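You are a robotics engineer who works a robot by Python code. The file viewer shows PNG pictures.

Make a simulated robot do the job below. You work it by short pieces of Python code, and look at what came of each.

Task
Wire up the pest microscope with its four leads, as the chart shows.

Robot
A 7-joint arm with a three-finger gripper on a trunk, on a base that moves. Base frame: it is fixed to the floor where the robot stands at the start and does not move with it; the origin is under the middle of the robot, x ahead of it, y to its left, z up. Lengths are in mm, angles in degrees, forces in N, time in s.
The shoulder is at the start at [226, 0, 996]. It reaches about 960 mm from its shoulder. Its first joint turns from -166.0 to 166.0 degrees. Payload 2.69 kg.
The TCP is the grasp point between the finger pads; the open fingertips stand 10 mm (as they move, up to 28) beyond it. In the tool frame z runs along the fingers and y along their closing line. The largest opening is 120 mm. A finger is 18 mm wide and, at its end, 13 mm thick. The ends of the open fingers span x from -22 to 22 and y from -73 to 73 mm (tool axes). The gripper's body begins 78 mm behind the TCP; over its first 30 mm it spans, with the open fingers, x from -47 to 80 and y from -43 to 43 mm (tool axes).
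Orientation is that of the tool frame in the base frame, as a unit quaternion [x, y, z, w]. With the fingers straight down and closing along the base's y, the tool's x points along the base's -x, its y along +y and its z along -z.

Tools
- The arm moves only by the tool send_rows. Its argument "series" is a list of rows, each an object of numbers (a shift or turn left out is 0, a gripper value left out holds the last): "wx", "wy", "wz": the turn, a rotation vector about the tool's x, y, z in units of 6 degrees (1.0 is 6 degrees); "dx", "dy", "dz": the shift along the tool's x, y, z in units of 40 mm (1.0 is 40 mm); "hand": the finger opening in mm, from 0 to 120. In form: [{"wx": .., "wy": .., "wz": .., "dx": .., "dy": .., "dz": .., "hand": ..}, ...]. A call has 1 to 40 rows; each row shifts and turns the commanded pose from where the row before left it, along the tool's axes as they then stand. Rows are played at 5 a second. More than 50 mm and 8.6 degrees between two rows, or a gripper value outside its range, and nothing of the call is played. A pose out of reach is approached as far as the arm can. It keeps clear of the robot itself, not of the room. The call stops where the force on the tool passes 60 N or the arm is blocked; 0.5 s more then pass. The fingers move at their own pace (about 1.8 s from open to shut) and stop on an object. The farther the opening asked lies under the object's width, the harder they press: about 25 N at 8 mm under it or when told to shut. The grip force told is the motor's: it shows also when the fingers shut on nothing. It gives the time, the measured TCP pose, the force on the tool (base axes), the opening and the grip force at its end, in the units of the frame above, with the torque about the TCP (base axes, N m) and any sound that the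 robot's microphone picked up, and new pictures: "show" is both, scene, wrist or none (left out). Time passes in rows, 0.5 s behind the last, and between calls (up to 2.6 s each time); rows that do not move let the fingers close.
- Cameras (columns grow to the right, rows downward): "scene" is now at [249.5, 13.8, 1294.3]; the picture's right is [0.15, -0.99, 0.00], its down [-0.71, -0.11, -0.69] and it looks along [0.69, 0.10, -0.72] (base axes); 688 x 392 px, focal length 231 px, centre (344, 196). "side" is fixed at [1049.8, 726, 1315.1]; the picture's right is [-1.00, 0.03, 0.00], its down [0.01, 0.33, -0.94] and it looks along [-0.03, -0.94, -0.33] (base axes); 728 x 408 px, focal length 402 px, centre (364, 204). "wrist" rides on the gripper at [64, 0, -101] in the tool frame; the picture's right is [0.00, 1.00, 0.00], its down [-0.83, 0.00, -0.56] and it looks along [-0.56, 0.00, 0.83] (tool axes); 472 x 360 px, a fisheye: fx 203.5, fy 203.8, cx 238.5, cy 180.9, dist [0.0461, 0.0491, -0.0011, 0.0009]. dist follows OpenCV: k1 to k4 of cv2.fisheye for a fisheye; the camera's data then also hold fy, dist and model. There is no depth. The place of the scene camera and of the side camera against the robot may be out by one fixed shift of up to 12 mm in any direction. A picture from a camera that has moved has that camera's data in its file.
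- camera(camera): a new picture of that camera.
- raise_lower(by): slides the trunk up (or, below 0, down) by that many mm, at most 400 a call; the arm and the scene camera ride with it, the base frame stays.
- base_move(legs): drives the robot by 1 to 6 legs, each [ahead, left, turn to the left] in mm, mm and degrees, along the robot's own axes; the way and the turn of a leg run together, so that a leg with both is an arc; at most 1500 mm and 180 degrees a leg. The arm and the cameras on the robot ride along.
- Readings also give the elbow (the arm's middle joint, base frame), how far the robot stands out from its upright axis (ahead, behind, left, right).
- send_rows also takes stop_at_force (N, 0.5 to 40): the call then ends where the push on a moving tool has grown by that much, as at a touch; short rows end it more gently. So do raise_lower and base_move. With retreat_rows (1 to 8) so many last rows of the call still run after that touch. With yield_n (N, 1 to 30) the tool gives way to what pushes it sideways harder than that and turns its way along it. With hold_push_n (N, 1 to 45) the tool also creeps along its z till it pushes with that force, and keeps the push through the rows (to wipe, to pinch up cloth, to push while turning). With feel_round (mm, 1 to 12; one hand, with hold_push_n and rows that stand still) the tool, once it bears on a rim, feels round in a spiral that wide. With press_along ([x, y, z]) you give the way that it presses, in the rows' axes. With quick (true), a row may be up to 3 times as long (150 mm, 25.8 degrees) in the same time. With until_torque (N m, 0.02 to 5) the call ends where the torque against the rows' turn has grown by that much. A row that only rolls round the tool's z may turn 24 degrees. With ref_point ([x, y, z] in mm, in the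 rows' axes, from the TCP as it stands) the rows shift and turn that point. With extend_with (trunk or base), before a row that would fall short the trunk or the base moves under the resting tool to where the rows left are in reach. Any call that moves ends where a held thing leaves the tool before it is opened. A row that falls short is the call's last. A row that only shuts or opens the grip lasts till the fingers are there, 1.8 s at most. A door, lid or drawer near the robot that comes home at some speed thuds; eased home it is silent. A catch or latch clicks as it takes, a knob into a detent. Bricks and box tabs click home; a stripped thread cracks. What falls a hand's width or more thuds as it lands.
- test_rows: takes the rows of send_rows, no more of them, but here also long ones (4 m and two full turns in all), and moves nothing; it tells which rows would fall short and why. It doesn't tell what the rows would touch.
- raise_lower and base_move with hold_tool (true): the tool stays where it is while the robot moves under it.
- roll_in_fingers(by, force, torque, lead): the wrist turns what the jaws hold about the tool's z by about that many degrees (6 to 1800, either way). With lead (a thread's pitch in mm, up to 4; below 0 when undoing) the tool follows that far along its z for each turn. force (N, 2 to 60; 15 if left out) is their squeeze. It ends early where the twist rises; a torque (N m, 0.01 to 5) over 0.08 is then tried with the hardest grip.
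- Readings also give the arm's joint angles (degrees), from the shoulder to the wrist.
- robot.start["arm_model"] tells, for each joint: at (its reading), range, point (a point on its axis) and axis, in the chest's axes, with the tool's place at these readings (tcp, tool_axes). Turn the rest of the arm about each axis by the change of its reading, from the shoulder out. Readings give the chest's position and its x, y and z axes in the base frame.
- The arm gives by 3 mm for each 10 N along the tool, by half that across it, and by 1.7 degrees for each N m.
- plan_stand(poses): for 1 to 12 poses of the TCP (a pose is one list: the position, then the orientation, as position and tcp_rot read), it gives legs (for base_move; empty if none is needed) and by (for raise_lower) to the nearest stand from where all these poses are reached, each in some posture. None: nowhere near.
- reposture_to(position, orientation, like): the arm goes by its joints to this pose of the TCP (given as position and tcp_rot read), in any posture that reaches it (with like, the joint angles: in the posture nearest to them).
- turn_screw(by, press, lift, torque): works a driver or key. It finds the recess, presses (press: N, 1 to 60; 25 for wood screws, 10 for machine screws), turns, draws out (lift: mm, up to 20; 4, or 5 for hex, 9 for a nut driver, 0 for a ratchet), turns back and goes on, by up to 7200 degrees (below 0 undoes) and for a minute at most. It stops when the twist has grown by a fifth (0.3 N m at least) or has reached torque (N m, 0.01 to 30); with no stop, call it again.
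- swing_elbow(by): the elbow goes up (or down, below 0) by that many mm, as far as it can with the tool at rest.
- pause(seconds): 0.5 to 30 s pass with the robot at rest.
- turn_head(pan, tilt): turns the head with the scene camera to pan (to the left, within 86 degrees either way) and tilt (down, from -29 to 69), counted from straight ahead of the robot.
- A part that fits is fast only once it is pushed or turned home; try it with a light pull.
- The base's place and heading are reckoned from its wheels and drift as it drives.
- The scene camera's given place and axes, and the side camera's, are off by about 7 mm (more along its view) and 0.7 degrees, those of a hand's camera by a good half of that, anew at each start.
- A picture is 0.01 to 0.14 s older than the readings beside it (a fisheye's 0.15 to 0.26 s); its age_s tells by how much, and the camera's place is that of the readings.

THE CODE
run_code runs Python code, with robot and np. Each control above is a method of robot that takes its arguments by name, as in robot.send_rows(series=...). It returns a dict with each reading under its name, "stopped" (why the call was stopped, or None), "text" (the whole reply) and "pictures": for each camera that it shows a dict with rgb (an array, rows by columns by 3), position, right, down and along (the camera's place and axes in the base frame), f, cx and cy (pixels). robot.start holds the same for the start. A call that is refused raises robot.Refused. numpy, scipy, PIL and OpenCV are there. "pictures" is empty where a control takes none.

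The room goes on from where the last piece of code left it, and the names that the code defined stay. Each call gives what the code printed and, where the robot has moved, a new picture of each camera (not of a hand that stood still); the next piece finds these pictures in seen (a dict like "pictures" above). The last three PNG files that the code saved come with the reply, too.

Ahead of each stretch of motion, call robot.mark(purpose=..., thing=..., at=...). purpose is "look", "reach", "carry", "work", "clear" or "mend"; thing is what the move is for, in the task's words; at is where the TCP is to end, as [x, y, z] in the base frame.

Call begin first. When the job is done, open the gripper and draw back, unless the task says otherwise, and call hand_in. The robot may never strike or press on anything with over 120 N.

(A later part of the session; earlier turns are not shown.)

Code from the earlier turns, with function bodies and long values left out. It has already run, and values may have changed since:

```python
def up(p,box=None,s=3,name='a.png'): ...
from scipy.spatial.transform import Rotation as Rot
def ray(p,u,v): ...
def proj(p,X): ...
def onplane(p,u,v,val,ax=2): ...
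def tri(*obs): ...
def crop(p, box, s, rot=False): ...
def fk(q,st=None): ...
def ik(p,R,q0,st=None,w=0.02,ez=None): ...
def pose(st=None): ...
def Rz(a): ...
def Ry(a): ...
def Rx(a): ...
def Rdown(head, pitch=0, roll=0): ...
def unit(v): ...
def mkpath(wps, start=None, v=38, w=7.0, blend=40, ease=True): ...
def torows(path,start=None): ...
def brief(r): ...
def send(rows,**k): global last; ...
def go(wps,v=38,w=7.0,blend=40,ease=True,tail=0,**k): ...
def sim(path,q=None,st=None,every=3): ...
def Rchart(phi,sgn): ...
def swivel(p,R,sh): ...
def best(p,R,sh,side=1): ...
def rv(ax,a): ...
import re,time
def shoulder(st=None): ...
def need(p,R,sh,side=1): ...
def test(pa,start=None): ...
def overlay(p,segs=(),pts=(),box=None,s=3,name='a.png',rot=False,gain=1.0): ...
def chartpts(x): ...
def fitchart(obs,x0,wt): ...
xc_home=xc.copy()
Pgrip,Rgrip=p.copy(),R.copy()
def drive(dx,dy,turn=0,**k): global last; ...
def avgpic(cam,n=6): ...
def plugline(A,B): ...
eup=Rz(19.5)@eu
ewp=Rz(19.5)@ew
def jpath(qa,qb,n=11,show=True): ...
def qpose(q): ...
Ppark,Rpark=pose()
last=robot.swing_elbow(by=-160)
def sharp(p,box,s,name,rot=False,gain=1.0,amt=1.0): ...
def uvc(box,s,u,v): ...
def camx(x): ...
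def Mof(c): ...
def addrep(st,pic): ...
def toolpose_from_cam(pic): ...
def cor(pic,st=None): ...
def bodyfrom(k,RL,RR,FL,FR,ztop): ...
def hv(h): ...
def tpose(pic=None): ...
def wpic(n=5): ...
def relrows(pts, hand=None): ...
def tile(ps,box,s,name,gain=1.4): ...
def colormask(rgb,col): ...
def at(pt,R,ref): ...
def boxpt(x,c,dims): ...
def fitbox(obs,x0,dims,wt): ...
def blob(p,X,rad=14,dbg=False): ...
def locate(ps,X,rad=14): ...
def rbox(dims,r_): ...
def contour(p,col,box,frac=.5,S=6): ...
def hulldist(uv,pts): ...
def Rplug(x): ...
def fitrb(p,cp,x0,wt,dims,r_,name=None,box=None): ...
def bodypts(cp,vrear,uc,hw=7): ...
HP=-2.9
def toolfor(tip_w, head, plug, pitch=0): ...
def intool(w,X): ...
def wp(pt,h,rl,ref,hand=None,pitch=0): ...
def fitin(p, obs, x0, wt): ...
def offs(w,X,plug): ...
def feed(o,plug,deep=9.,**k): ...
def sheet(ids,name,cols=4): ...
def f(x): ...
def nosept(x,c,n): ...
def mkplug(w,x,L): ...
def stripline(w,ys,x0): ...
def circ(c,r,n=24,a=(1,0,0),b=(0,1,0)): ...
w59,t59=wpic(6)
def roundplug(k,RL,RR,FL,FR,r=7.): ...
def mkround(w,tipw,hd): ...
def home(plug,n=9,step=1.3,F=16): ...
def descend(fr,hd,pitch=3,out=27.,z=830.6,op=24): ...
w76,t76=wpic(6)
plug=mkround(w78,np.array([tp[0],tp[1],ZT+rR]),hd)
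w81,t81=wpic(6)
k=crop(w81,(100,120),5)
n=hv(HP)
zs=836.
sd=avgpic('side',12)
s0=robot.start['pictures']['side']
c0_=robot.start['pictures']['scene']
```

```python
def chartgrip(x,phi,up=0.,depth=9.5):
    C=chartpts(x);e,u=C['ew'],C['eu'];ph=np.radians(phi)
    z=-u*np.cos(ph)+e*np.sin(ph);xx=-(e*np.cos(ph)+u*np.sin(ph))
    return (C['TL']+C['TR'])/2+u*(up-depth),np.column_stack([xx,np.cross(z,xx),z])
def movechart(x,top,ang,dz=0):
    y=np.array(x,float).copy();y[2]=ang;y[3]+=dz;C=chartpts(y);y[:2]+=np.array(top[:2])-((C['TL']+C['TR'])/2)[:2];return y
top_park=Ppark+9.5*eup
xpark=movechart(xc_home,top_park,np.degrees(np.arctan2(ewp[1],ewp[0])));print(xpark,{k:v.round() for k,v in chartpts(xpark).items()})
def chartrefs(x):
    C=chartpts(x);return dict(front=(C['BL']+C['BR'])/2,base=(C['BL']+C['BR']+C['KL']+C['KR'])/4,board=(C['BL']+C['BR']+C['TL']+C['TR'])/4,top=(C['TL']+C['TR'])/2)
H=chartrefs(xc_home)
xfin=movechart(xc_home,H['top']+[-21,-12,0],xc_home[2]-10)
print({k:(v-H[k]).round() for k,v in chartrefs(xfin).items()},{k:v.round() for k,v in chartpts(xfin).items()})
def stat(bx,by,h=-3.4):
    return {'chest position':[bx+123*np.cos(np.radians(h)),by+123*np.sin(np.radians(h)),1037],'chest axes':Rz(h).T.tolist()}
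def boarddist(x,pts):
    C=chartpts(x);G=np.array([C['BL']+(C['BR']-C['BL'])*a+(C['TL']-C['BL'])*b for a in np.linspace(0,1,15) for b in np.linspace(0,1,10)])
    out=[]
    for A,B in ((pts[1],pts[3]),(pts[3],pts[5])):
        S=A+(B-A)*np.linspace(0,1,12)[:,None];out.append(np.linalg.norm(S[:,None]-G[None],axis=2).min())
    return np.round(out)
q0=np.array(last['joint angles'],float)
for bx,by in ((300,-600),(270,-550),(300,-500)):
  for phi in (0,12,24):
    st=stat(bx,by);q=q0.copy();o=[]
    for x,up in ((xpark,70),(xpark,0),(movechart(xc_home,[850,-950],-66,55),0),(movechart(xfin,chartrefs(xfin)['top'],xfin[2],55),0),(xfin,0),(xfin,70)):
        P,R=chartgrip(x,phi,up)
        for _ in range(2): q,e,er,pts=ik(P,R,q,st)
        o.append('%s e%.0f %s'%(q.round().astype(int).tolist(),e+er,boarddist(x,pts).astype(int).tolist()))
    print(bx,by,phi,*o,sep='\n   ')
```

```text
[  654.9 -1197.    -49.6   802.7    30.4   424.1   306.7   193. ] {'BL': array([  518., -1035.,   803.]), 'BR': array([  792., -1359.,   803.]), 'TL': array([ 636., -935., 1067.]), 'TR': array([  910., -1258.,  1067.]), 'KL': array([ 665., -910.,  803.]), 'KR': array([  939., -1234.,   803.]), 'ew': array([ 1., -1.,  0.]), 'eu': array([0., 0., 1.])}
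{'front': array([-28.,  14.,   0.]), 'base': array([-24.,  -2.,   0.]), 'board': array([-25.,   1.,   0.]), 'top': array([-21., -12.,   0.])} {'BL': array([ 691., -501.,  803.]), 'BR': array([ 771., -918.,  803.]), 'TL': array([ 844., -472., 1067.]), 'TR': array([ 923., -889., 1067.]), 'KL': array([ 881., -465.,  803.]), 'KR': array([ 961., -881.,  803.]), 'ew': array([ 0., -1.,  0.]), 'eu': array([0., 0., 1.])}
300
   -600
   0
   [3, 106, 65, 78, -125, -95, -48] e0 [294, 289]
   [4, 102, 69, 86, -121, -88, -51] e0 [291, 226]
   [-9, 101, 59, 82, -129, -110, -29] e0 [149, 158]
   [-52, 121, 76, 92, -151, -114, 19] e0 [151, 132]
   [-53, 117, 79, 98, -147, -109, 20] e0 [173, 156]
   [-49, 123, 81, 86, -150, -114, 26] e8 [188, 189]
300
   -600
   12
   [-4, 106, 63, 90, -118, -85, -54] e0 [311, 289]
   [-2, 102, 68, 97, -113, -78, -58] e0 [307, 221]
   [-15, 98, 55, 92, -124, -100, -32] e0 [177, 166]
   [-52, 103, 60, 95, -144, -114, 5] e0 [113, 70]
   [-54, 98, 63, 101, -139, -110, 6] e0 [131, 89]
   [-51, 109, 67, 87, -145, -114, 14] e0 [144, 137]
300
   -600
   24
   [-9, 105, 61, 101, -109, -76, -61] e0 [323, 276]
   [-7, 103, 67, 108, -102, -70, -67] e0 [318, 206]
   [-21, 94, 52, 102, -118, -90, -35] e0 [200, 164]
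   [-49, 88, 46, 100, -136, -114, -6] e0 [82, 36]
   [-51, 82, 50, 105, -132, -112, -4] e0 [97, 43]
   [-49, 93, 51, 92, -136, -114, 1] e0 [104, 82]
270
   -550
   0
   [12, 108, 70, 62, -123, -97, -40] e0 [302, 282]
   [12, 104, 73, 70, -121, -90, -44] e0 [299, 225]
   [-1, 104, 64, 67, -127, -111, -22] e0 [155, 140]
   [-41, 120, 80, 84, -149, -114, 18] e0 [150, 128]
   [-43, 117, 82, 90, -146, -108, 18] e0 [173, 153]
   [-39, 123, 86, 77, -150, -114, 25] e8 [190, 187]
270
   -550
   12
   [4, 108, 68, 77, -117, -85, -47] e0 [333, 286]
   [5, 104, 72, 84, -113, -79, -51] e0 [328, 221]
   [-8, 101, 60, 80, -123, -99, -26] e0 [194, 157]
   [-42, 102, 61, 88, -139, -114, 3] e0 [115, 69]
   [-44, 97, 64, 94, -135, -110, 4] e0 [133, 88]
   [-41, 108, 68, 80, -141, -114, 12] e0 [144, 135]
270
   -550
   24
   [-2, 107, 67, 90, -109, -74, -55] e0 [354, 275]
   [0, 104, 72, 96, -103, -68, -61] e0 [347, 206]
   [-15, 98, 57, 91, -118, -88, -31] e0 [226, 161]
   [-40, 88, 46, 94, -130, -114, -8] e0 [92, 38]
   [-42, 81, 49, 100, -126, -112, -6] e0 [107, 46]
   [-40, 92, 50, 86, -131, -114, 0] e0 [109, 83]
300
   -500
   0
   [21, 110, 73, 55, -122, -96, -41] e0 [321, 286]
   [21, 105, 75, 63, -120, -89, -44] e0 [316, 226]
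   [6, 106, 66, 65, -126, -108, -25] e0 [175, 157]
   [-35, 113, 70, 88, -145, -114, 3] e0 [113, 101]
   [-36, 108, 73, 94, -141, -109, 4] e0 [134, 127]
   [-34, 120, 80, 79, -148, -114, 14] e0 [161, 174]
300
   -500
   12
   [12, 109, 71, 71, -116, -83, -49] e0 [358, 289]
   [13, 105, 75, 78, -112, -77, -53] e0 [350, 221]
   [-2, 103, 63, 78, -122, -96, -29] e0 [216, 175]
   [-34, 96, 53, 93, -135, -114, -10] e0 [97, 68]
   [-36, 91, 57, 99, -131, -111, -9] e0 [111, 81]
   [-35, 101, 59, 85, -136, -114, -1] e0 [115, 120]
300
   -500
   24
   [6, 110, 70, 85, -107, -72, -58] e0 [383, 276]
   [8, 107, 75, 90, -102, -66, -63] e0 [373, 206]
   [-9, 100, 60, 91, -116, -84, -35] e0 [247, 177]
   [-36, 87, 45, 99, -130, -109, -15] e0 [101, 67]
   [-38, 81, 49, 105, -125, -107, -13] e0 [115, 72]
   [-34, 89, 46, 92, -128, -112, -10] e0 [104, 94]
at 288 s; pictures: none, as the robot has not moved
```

```python
p,R=pose();PHI=14
robot.mark(purpose='clear',thing='red lead, plug in Microscope PHOTO',at=(p+[-12,0,34]).round().tolist())
send(relrows([tuple(-plug['R'][:,0]*4.4)])+[{'hand':22}])
p,R=pose()
dB=np.array([345-last['robot x, y, heading'][0],-540-last['robot x, y, heading'][1],0])
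Pp,Rp=chartgrip(xpark,PHI,78)
Rmid=Rot.from_rotvec(.35*Rot.from_matrix(Rp@R.T).as_rotvec()).as_matrix()@R
pa=mkpath([(p+[-10,0,34],R,22),(np.array([945,-590,985.]),Rmid,44),(Pp-dB,Rp,44)],blend=30)
bad=test(pa)[0];print(len(pa),bad);sim(pa,every=3)
if not bad:
    robot.mark(purpose='reach',thing='chart (to put it back)',at=chartgrip(xpark,PHI)[0].round().tolist())
    send(torows(pa))
    sc7=avgpic('scene',6);sd8=avgpic('side',8)
    C=chartpts(xpark);cs=[(C[a],C[b]) for a,b in (('BL','BR'),('BL','TL'),('TL','TR'),('TR','BR'),('BL','KL'),('KL','KR'),('KR','BR'))]
    overlay(sd8,cs,[],(340,95,520,245),6,'a.png')
    sharp(sc7,(340,150,688,340),4,'b.png',gain=1.1)
```

```text
t 288.3 stop None p [1035.4 -548.1  858. ] head/pitch/roll [-1.8  2.5 -0.1] F [0.2, 0.2, 0.8] M [-0.04, -0.04, -0.03] w 21.9 0.0
  q [-1.3, 104.3, 97.6, 82.9, -102.7, -84.0, -82.0] elbow [949.4, -200.0, 1120.4] chest [501.3, -140.2, 1035.8]
  > joints allow a turn about the tool's z of: [250.0, -100.0]
12 []
0 p [1032.3 -548.1  868.4] q [  -2.  105.   97.   83. -103.  -85.  -82.] err 0.0 0.0 elb [ 948. -194. 1125.] wr [1022. -547. 1104.]
3 p [ 980.  -571.8  944.5] q [  -3.  109.   88.   89. -108.  -85.  -80.] err 0.0 0.0 elb [ 941. -184. 1155.] wr [ 974. -543. 1178.]
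6 p [ 915.4 -611.3 1022.5] q [  -2.  110.   78.   92. -112.  -83.  -73.] err 0.0 0.0 elb [ 935. -188. 1168.] wr [ 926. -540. 1247.]
9 p [ 853.8 -655.7 1100.4] q [   2.  110.   69.   89. -115.  -81.  -62.] err 0.0 0.0 elb [ 930. -213. 1171.] wr [ 893. -547. 1306.]
11 p [ 833.3 -670.5 1126.4] q [   5.  110.   67.   87. -116.  -80.  -58.] err 0.0 0.0 elb [ 927. -227. 1172.] wr [ 884. -552. 1323.]
t 291.1 stop None p [ 829.3 -672.1 1128.1] head/pitch/roll [-42.1  11.9 -31. ] F [-0.3, -0.4, -1.1] M [0.02, -0.01, 0.0] w 44.0 0.0
  q [6.2, 108.1, 64.5, 86.4, -113.2, -82.6, -59.7] elbow [930.6, -235.8, 1164.1] chest [501.3, -140.2, 1035.5]
  > joints allow a turn about the tool's z of: [230.0, -120.0]
at 291 s; pictures: scene, wrist, side, a.png, b.png
```

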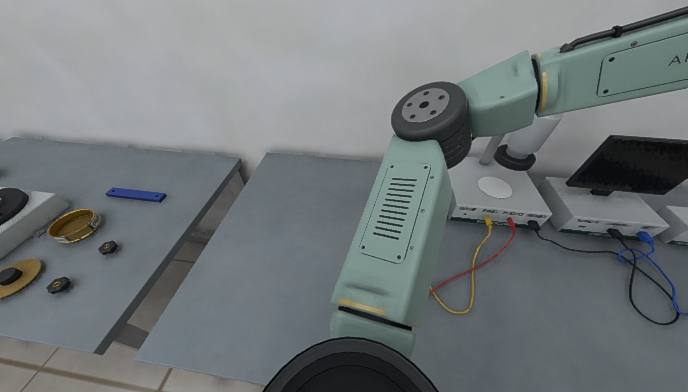

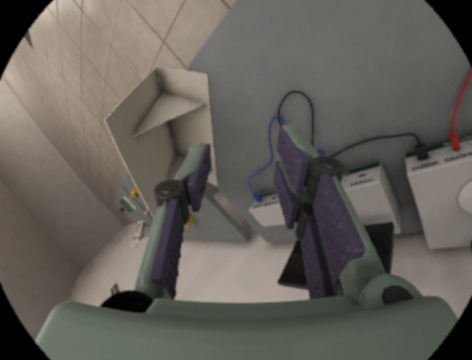

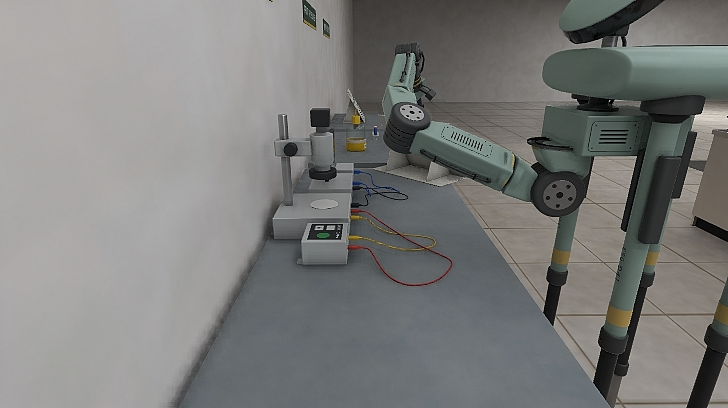

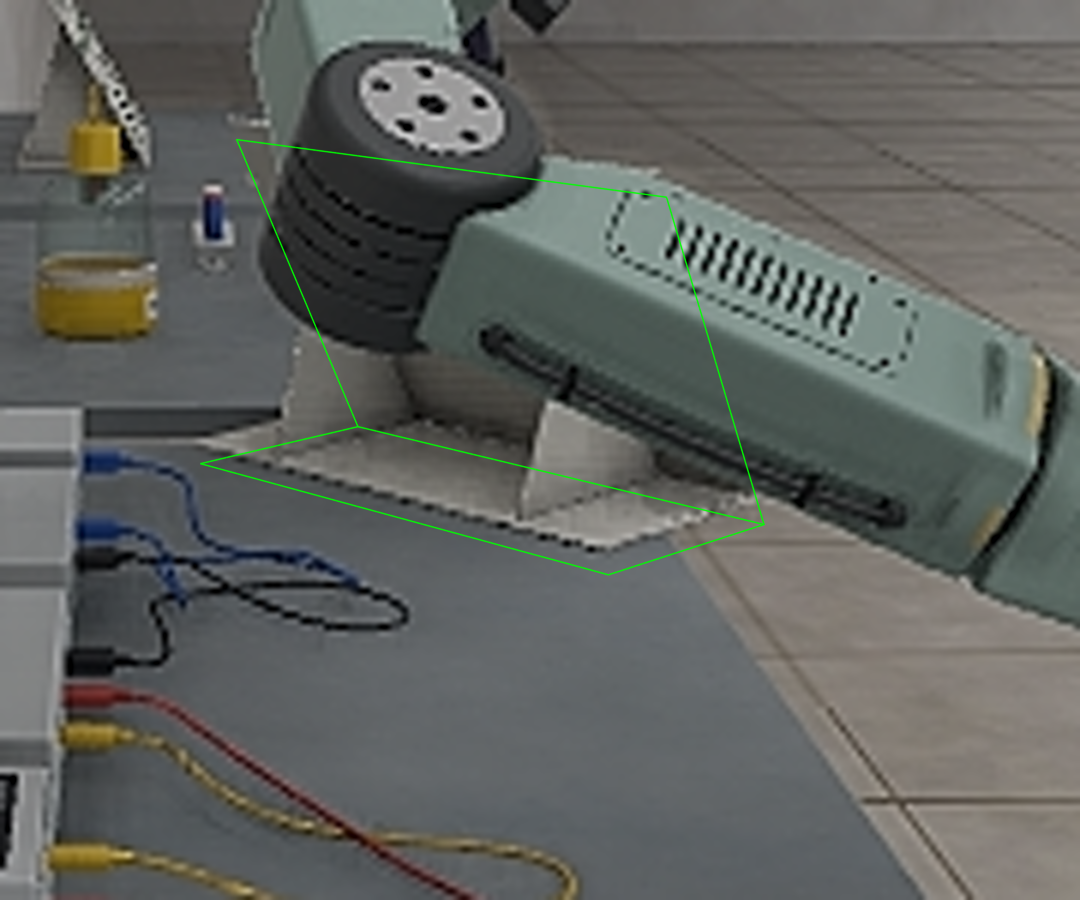

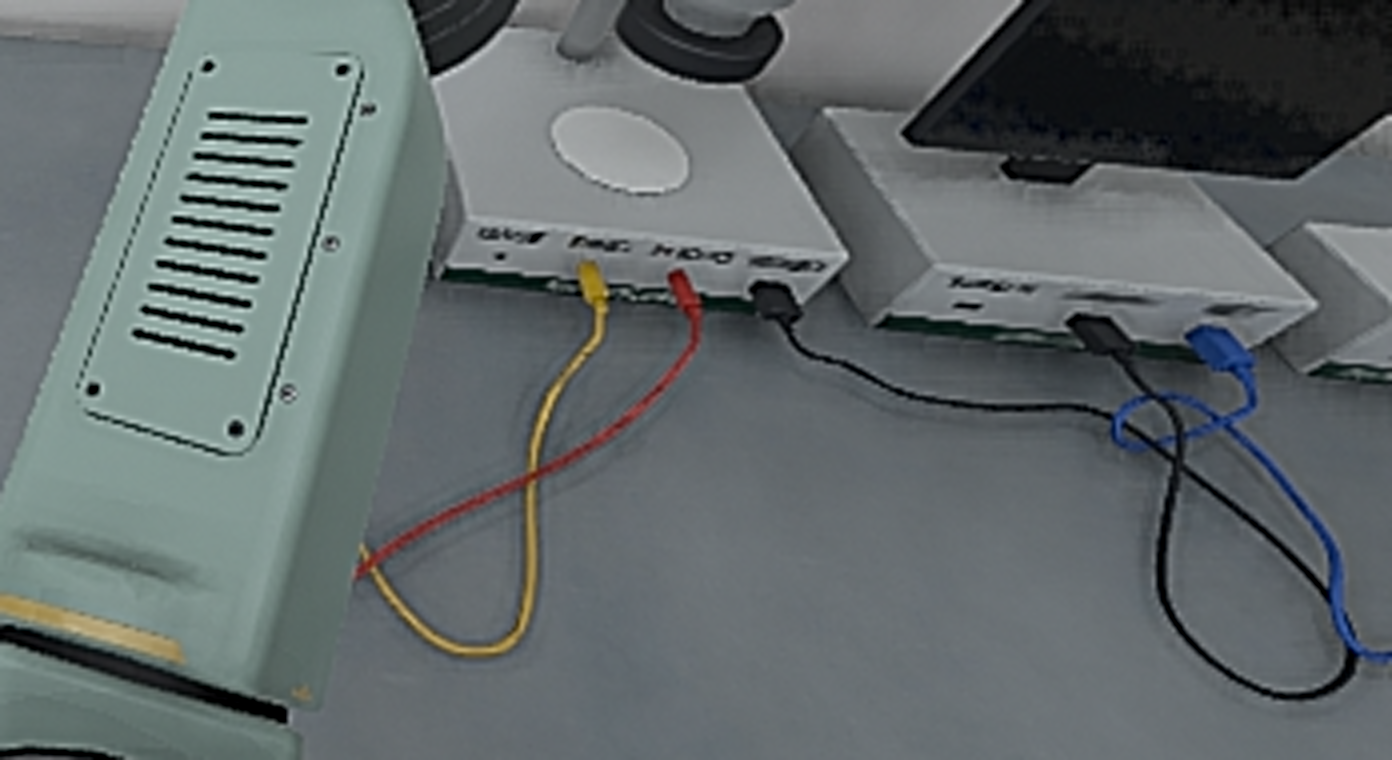

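```python
w82,t82=wpic(5)
overlay(w82,cs,[],(60,30,340,260),4,'a.png',gain=1.2)
print(intool(w82,C['TL']),last['position'][2]-25-C['TL'][2])
uvTL=proj(w82,C['TL']);print(uvTL)
drive(dB[0],dB[1])
w83,t83=wpic(5)
overlay(w83,cs,[],(60,0,420,360),3,'b.png',gain=1.2)
```

```text
[ -19.5 -243.9  224.7] 35.80798399131436
[102.9 117.8]
t 295.0 stop None p [  786.4 -1086.6  1128.6] head/pitch/roll [-42.6  11.9 -31.3] F [-0.5, 0.1, 0.1] M [0.03, 0.01, 0.01] w 44.0 0.0
  q [6.2, 108.1, 64.5, 86.5, -113.2, -82.5, -59.8] elbow [889.9, -650.0, 1160.5] chest [463.6, -552.8, 1035.7]
  base [336.7, -545.1, -3.9]
at 295 s; pictures: scene, wrist, side, a.png, b.png
```

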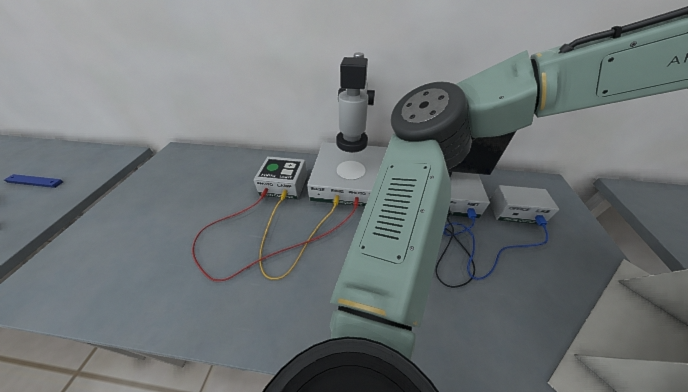

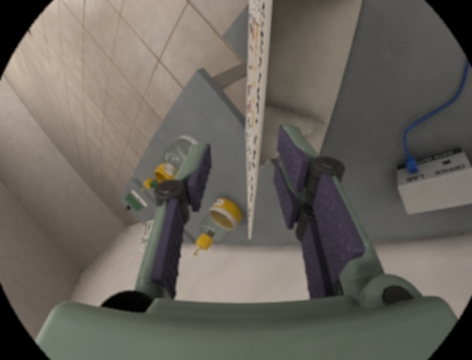

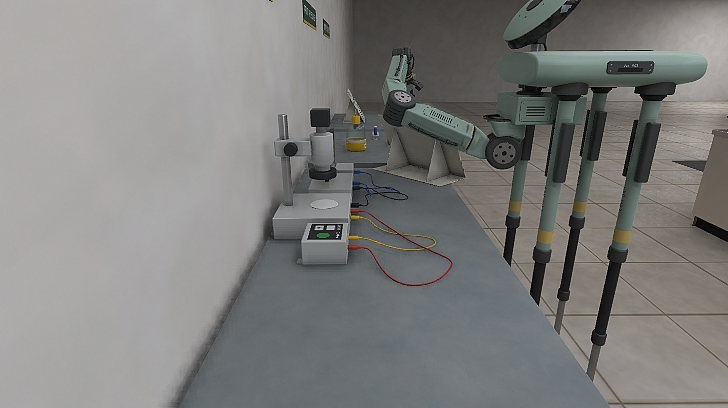

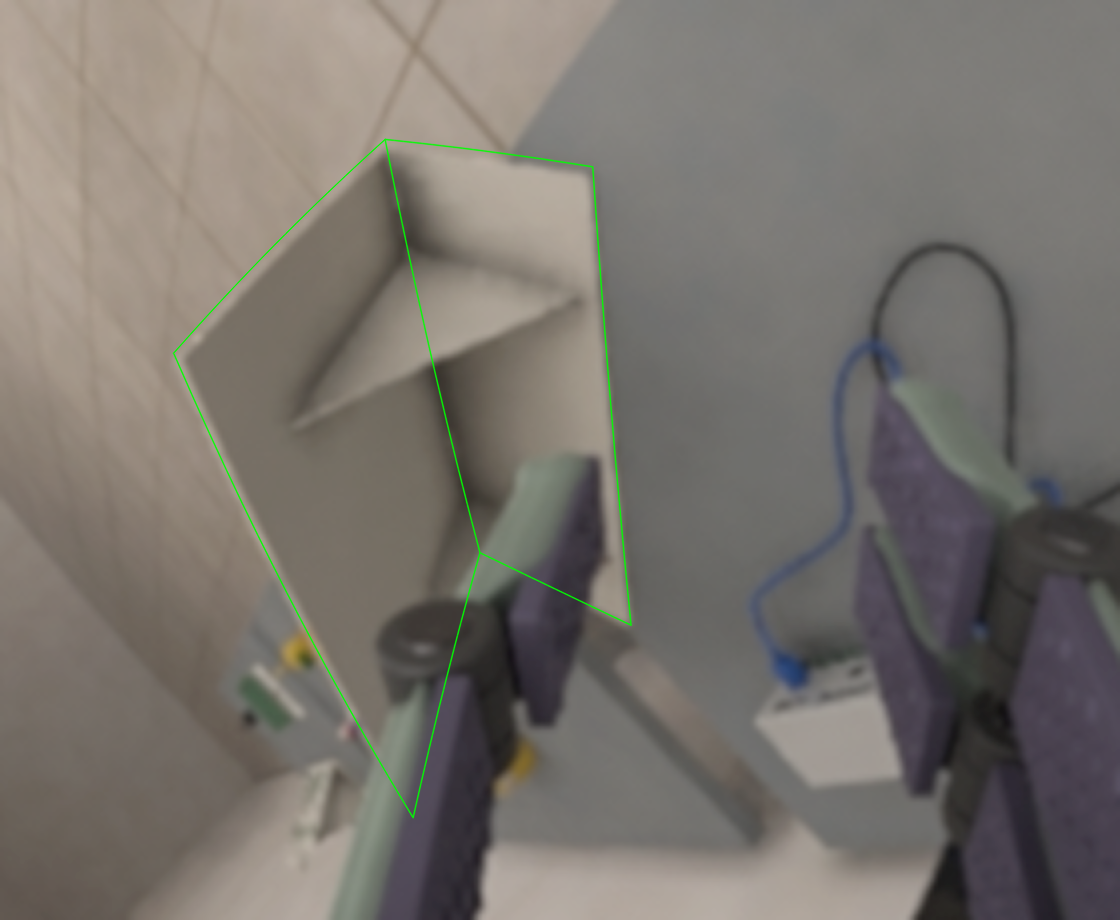

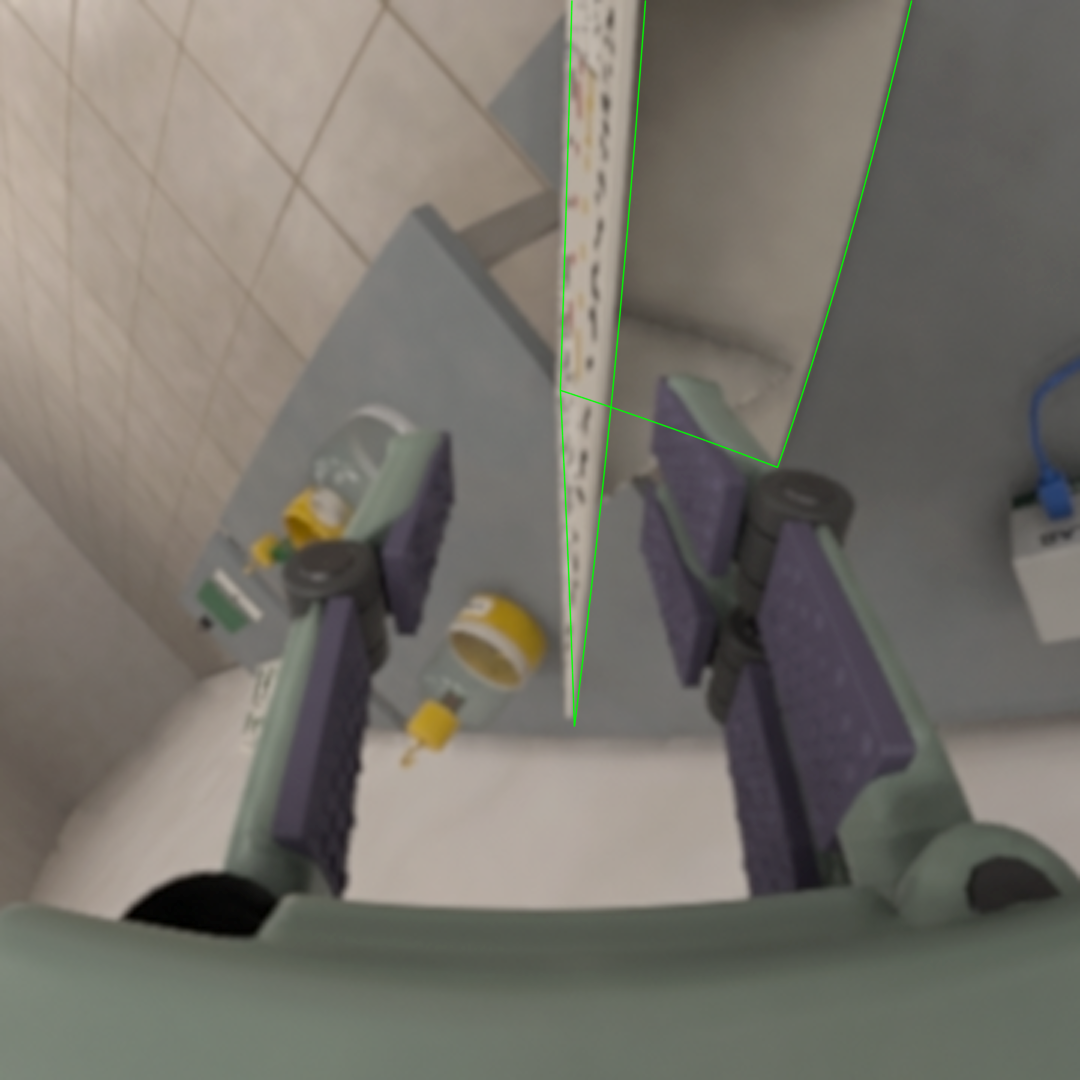

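```python
Pg,Rg=chartgrip(xpark,PHI);Pg=Pg-1.0*Rg[:,1]
u_=chartpts(xpark)['eu']
robot.mark(purpose='reach',thing='chart (to put it back)',at=Pg.round().tolist())
r=go([(Pg+u_*48,Rg,40),(Pg,Rg,30)],v=16,w=4,blend=12)
send([{'hand':0}])
Sg=last
w84,t84=wpic(4);overlay(w84,cs,[],(60,0,420,360),3,'a.png',gain=1.2)
```

```text
t 296.7 stop None p [  770.  -1100.7  1060.6] head/pitch/roll [-42.6  11.9 -31.3] F [-1.0, 0.5, -1.3] M [0.01, -0.04, -0.01] w 30.3 0.1
  q [6.1, 103.3, 69.4, 93.8, -108.2, -76.0, -63.2] elbow [898.7, -652.6, 1131.3] chest [463.4, -553.0, 1035.9]
  > joints allow a turn about the tool's z of: [230.0, -120.0]
t 297.9 stop None p [  769.9 -1100.6  1060.7] head/pitch/roll [-42.6  11.9 -31.3] F [-0.3, 1.7, 0.5] M [-0.02, 0.03, -0.02] w 3.1 22.4
  q [6.1, 103.3, 69.4, 93.9, -108.2, -76.0, -63.2] elbow [898.7, -652.6, 1131.3] chest [463.4, -553.0, 1035.9]
  > mean force: [-0.11, 0.01, 0.23]
  > joints allow a turn about the tool's z of: [230.0, -120.0]
at 298 s; pictures: scene, wrist, side, a.png
```

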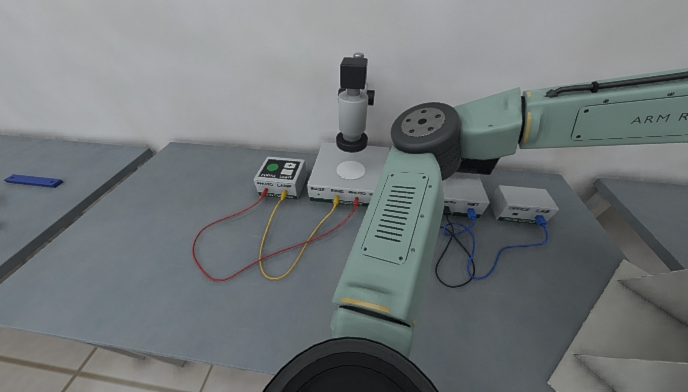

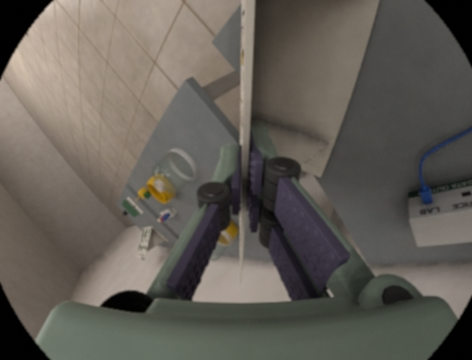

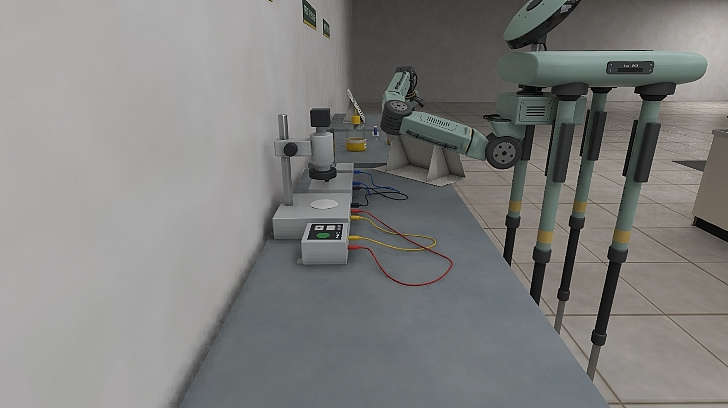

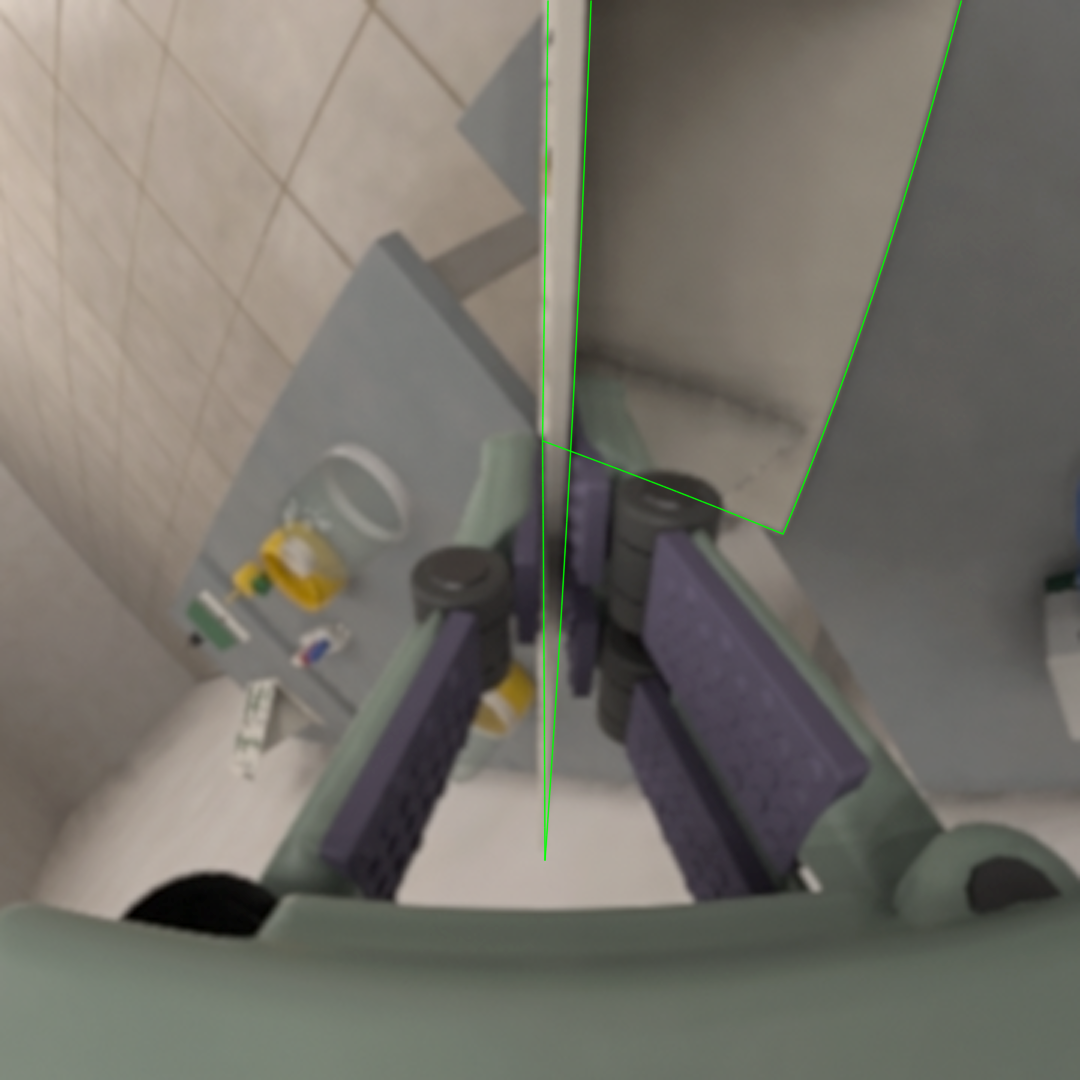

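```python
p,R=pose();Pg0,Rg0=p.copy(),R.copy();topg=chartrefs(xpark)['top']
def handfor(top,ang,dz):
    Q=Rz(ang-xpark[2]);return np.r_[top[:2],topg[2]+dz]+Q@(Pg0-topg),Q@Rg0
keys=[(topg[:2]+[2,1],xpark[2],40),(topg[:2]+[16,12],xpark[2]-2,62),(np.array([835,-1030.]),-63,62),(np.array([868,-945.]),-77,62)]
wps=[handfor(*k_) for k_ in keys]
pa=mkpath(wps,v=22,w=3.5,blend=22);bad=test(pa)[0];print(len(pa),bad)
q=np.array(last['joint angles'],float);dm=999
for i,x in enumerate(pa):
    q,e,er,pts=ik(x[0],x[1],q)
    ang=xpark[2]+Rot.from_matrix(x[1]@Rg0.T).as_euler('ZYX',degrees=True)[0];top=x[0]-Rz(ang-xpark[2])@(Pg0-topg)
    xx=movechart(xpark,top,ang,top[2]-topg[2]);C=chartpts(xx);d=boarddist(xx,pts);dm=min(dm,d.min())
    if i%2==0 or i==len(pa)-1: print(i,q.round().astype(int),d,'BL',C['BL'].round(),'KR',C['KR'].round())
if not bad and dm>110:
    robot.mark(purpose='carry',thing='chart (back to its place)',at=handfor(chartrefs(xfin)['top'],xfin[2],0)[0].round().tolist())
    send(torows(pa))
    sd=avgpic('side',6);sharp(sd,(340,75,540,245),6,'a.png',gain=1.1,amt=.4)
```

```text
13 []
0 [   6  104   69   93 -109  -77  -63] [342. 220.] BL [  518. -1035.   809.] KR [  940. -1233.   809.]
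2 [   7  106   66   90 -111  -80  -61] [333. 220.] BL [  523. -1029.   843.] KR [  943. -1231.   843.]
4 [   5  106   63   86 -114  -84  -54] [303. 219.] BL [ 550. -991.  864.] KR [  954. -1222.   864.]
6 [   2  103   61   85 -117  -89  -44] [261. 209.] BL [ 587. -930.  865.] KR [  962. -1207.   865.]
8 [  -2  101   58   85 -120  -94  -36] [223. 187.] BL [ 621. -867.  865.] KR [  962. -1185.   865.]
10 [  -5   99   56   85 -122 -100  -29] [187. 156.] BL [ 652. -804.  865.] KR [  956. -1158.   865.]
12 [  -6   99   55   85 -124 -102  -26] [172. 139.] BL [ 669. -773.  865.] KR [  953. -1143.   865.]
t 301.0 stop None p [ 862.6 -948.3 1122.6] head/pitch/roll [-69.8  11.9 -30.8] F [-0.2, 0.2, -2.7] M [0.03, -0.17, 0.02] w 3.1 22.8
  q [-6.2, 99.2, 55.5, 84.9, -123.9, -102.0, -25.7] elbow [916.3, -575.5, 1112.5] chest [464.4, -553.4, 1033.2]
  > joints allow a turn about the tool's z of: [200.0, -160.0]
at 301 s; pictures: scene, wrist, side, a.png
```

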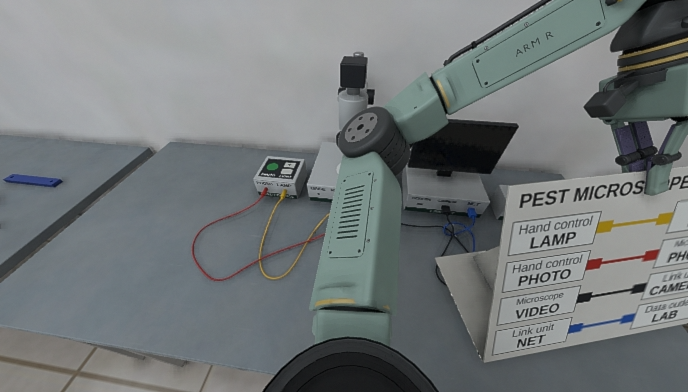

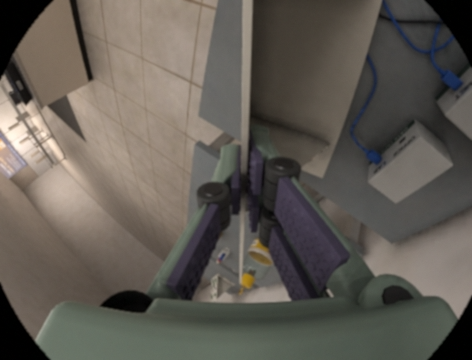

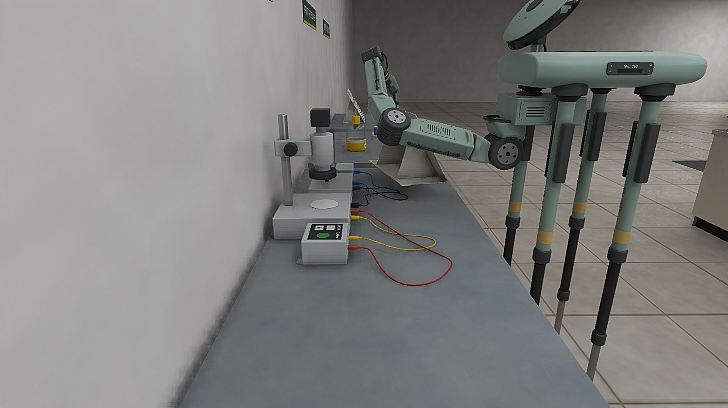

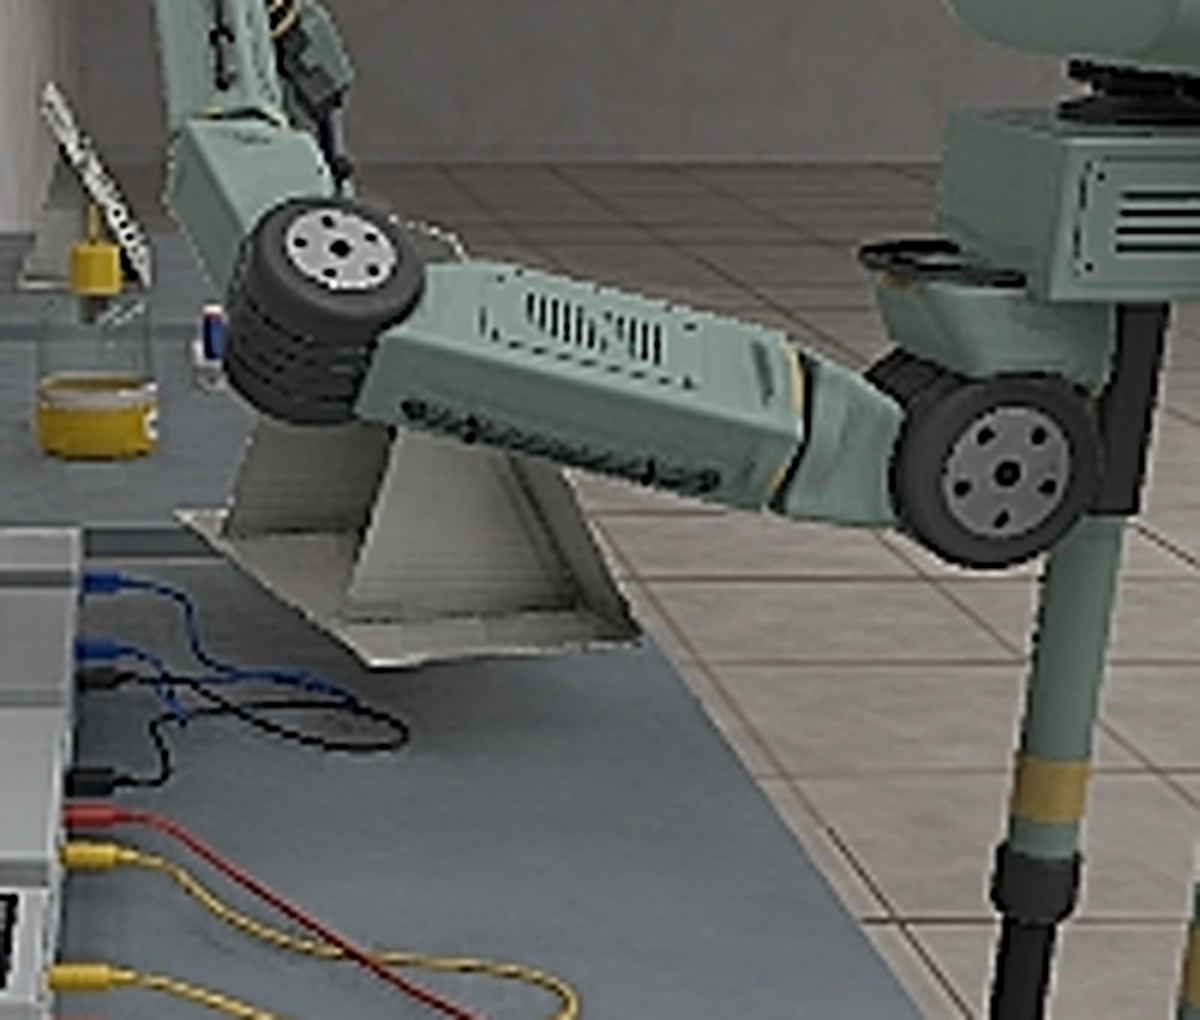

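```python
Pf,Rf=handfor(chartrefs(xfin)['top'],xfin[2],0);p,R=pose();print(Pf,Pf-p)
drive(Pf[0]-p[0],Pf[1]-p[1])
p,R=pose()
def chartnow():
    p,R=pose();ang=xpark[2]+Rot.from_matrix(R@Rg0.T).as_euler('ZYX',degrees=True)[0];top=p-Rz(ang-xpark[2])@(Pg0-topg)
    return movechart(xpark,top,ang,top[2]-topg[2])
def edges(x,col=(0,255,0)):
    C=chartpts(x);return [(C[a],C[b],col) for a,b in (('BL','BR'),('BL','TL'),('TL','TR'),('TR','BR'),('BL','KL'),('KL','KR'),('KR','BR'))]
xn=chartnow();print(xn)
sd=avgpic('side',8);overlay(sd,edges(xn),[],(340,95,520,245),6,'a.png')
overlay(s0,edges(xc_home),[],(340,95,520,245),6,'b.png')
w85,t85=wpic(4);overlay(w85,edges(xn)+edges(xfin,(255,0,255))[4:],[[1047,-800,835.7],[1043.5,-870,835.7]],(200,0,472,260),4,'c.png',gain=1.3)
```

```text
[ 878.8 -682.3 1060.7] [ 16.2 266.  -61.9]
t 303.7 stop None p [ 879.5 -685.3 1122.1] head/pitch/roll [-69.9  12.1 -30.8] F [-0.2, 0.1, -2.7] M [0.07, -0.14, 0.01] w 3.1 22.8
  q [-6.1, 99.2, 55.5, 84.9, -123.8, -102.0, -25.7] elbow [933.7, -312.7, 1108.1] chest [482.1, -286.8, 1033.5]
  base [355.9, -275.5, -4.1]
[ 733.1 -718.6  -76.8  864.1   30.4  424.1  306.7  193. ]
at 304 s; pictures: scene, wrist, side, a.png, b.png, c.png
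```

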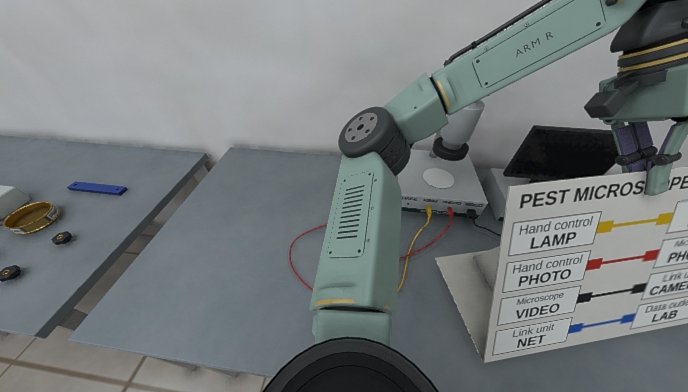

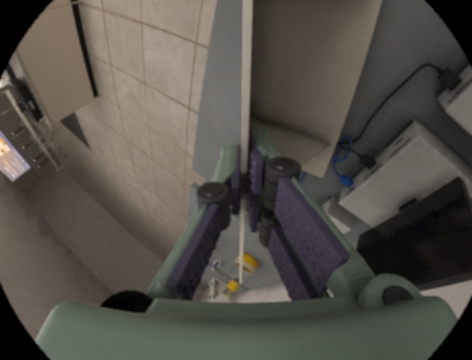

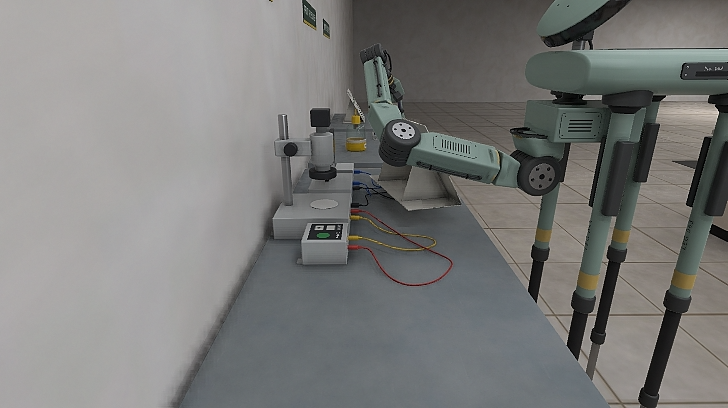

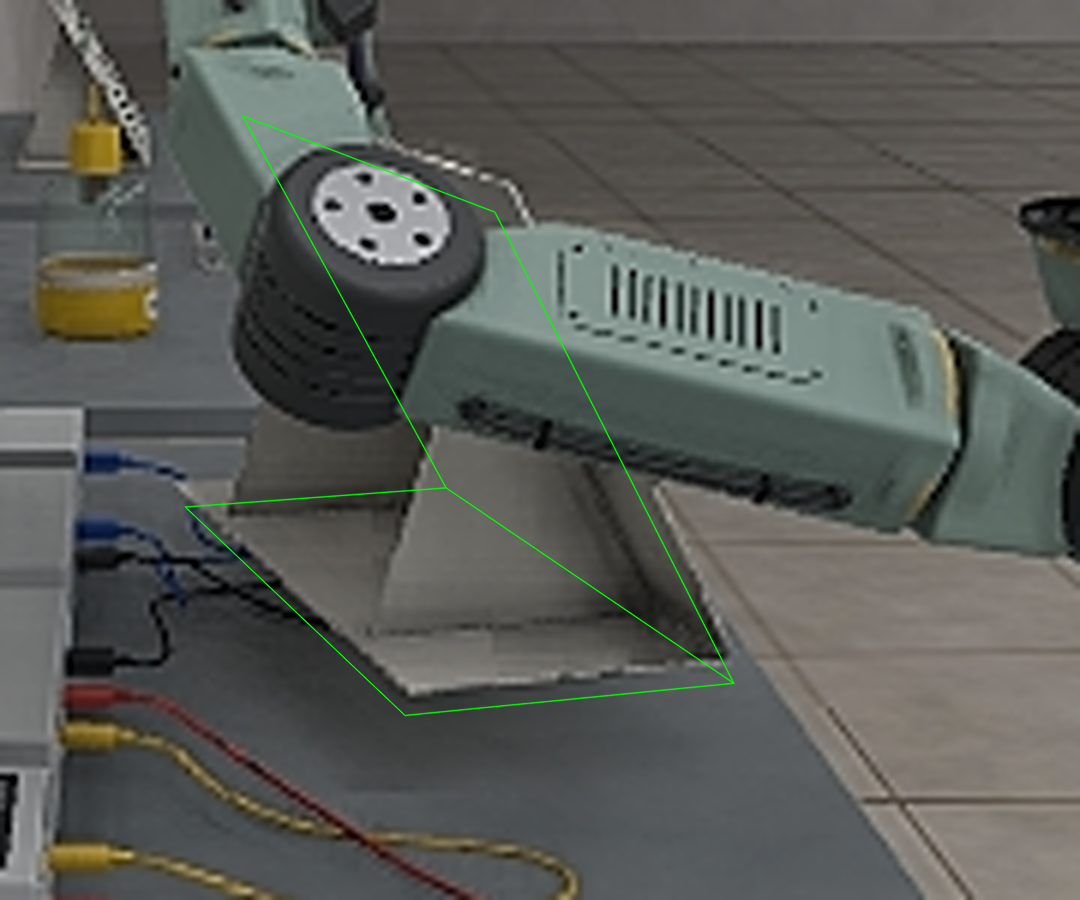

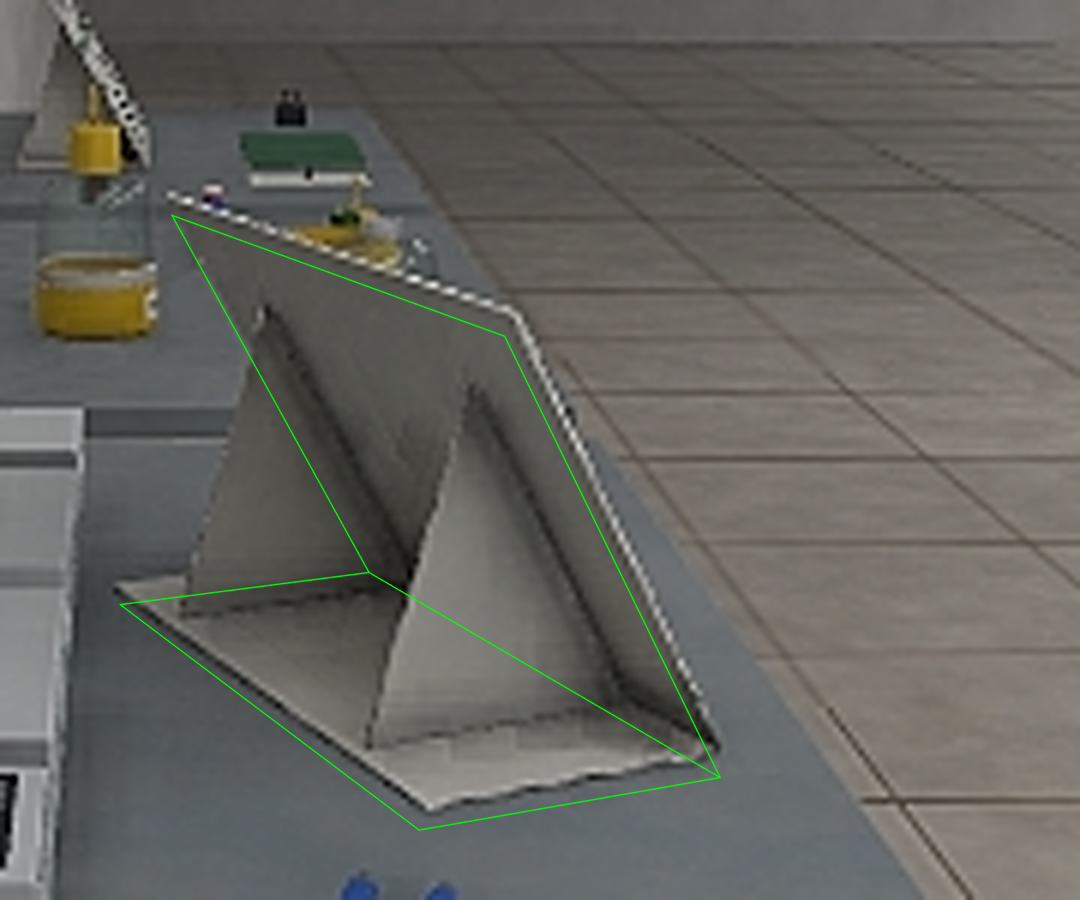

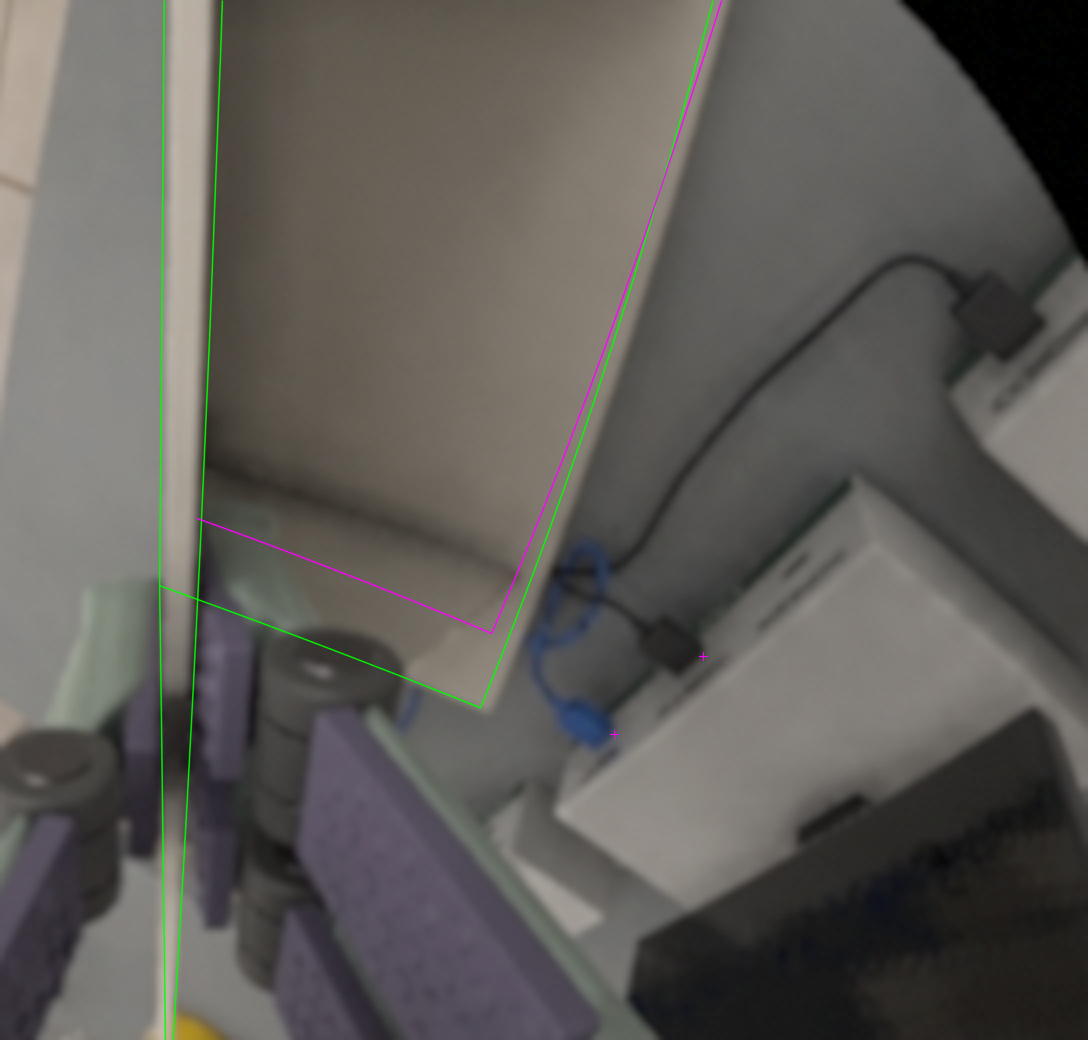

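```python
xfin=movechart(xc_home,H['top']+[-24,-11,0],xc_home[2]-10)
print({k:(v-H[k]).round() for k,v in chartrefs(xfin).items()})
Pf,Rf=handfor(chartrefs(xfin)['top'],xfin[2],0)
robot.mark(purpose='carry',thing='chart (back to its place)',at=Pf.round().tolist())
pa=mkpath([(Pf+[0,0,36],Rf),(Pf+[0,0,-1],Rf)],v=5,w=1,blend=8);print(len(pa),test(pa)[0])
r=send(torows(pa),stop_at_force=4)
xn=chartnow();print(xn)
sd=avgpic('side',8);sharp(sd,(340,95,520,245),6,'a.png',gain=1.1,amt=.4)
w86,t86=wpic(4);sharp(t86,(200,0,472,260),4,'c.png',gain=1.3)
```

```text
{'front': array([-31.,  15.,   0.]), 'base': array([-27.,  -1.,   0.]), 'board': array([-28.,   2.,   0.]), 'top': array([-24., -11.,   0.])}
15 []
t 307.2 stop stopped in row 15: the force on the tool changed by as much as was asked; the commanded pose now lies on the row's line, as far along as the tool got p [ 875.7 -679.4 1067.6] head/pitch/roll [-72.3  11.9 -31.8] F [-0.7, 1.3, -0.6] M [-0.07, -0.08, -0.06] w 3.1 22.4
  q [-8.4, 93.3, 58.2, 91.0, -121.8, -99.4, -23.2] elbow [940.7, -296.9, 1069.5] chest [480.8, -286.4, 1031.4]
  > joints allow a turn about the tool's z of: [200.0, -170.0]
  > stopped in row 15: the force on the tool changed by as much as was asked; the commanded pose now lies on the row's line, as far along as the tool got
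[ 728.  -705.8  -79.5  809.6   30.4  424.1  306.7  193. ]
at 307 s; pictures: scene, wrist, side, a.png, c.png
```

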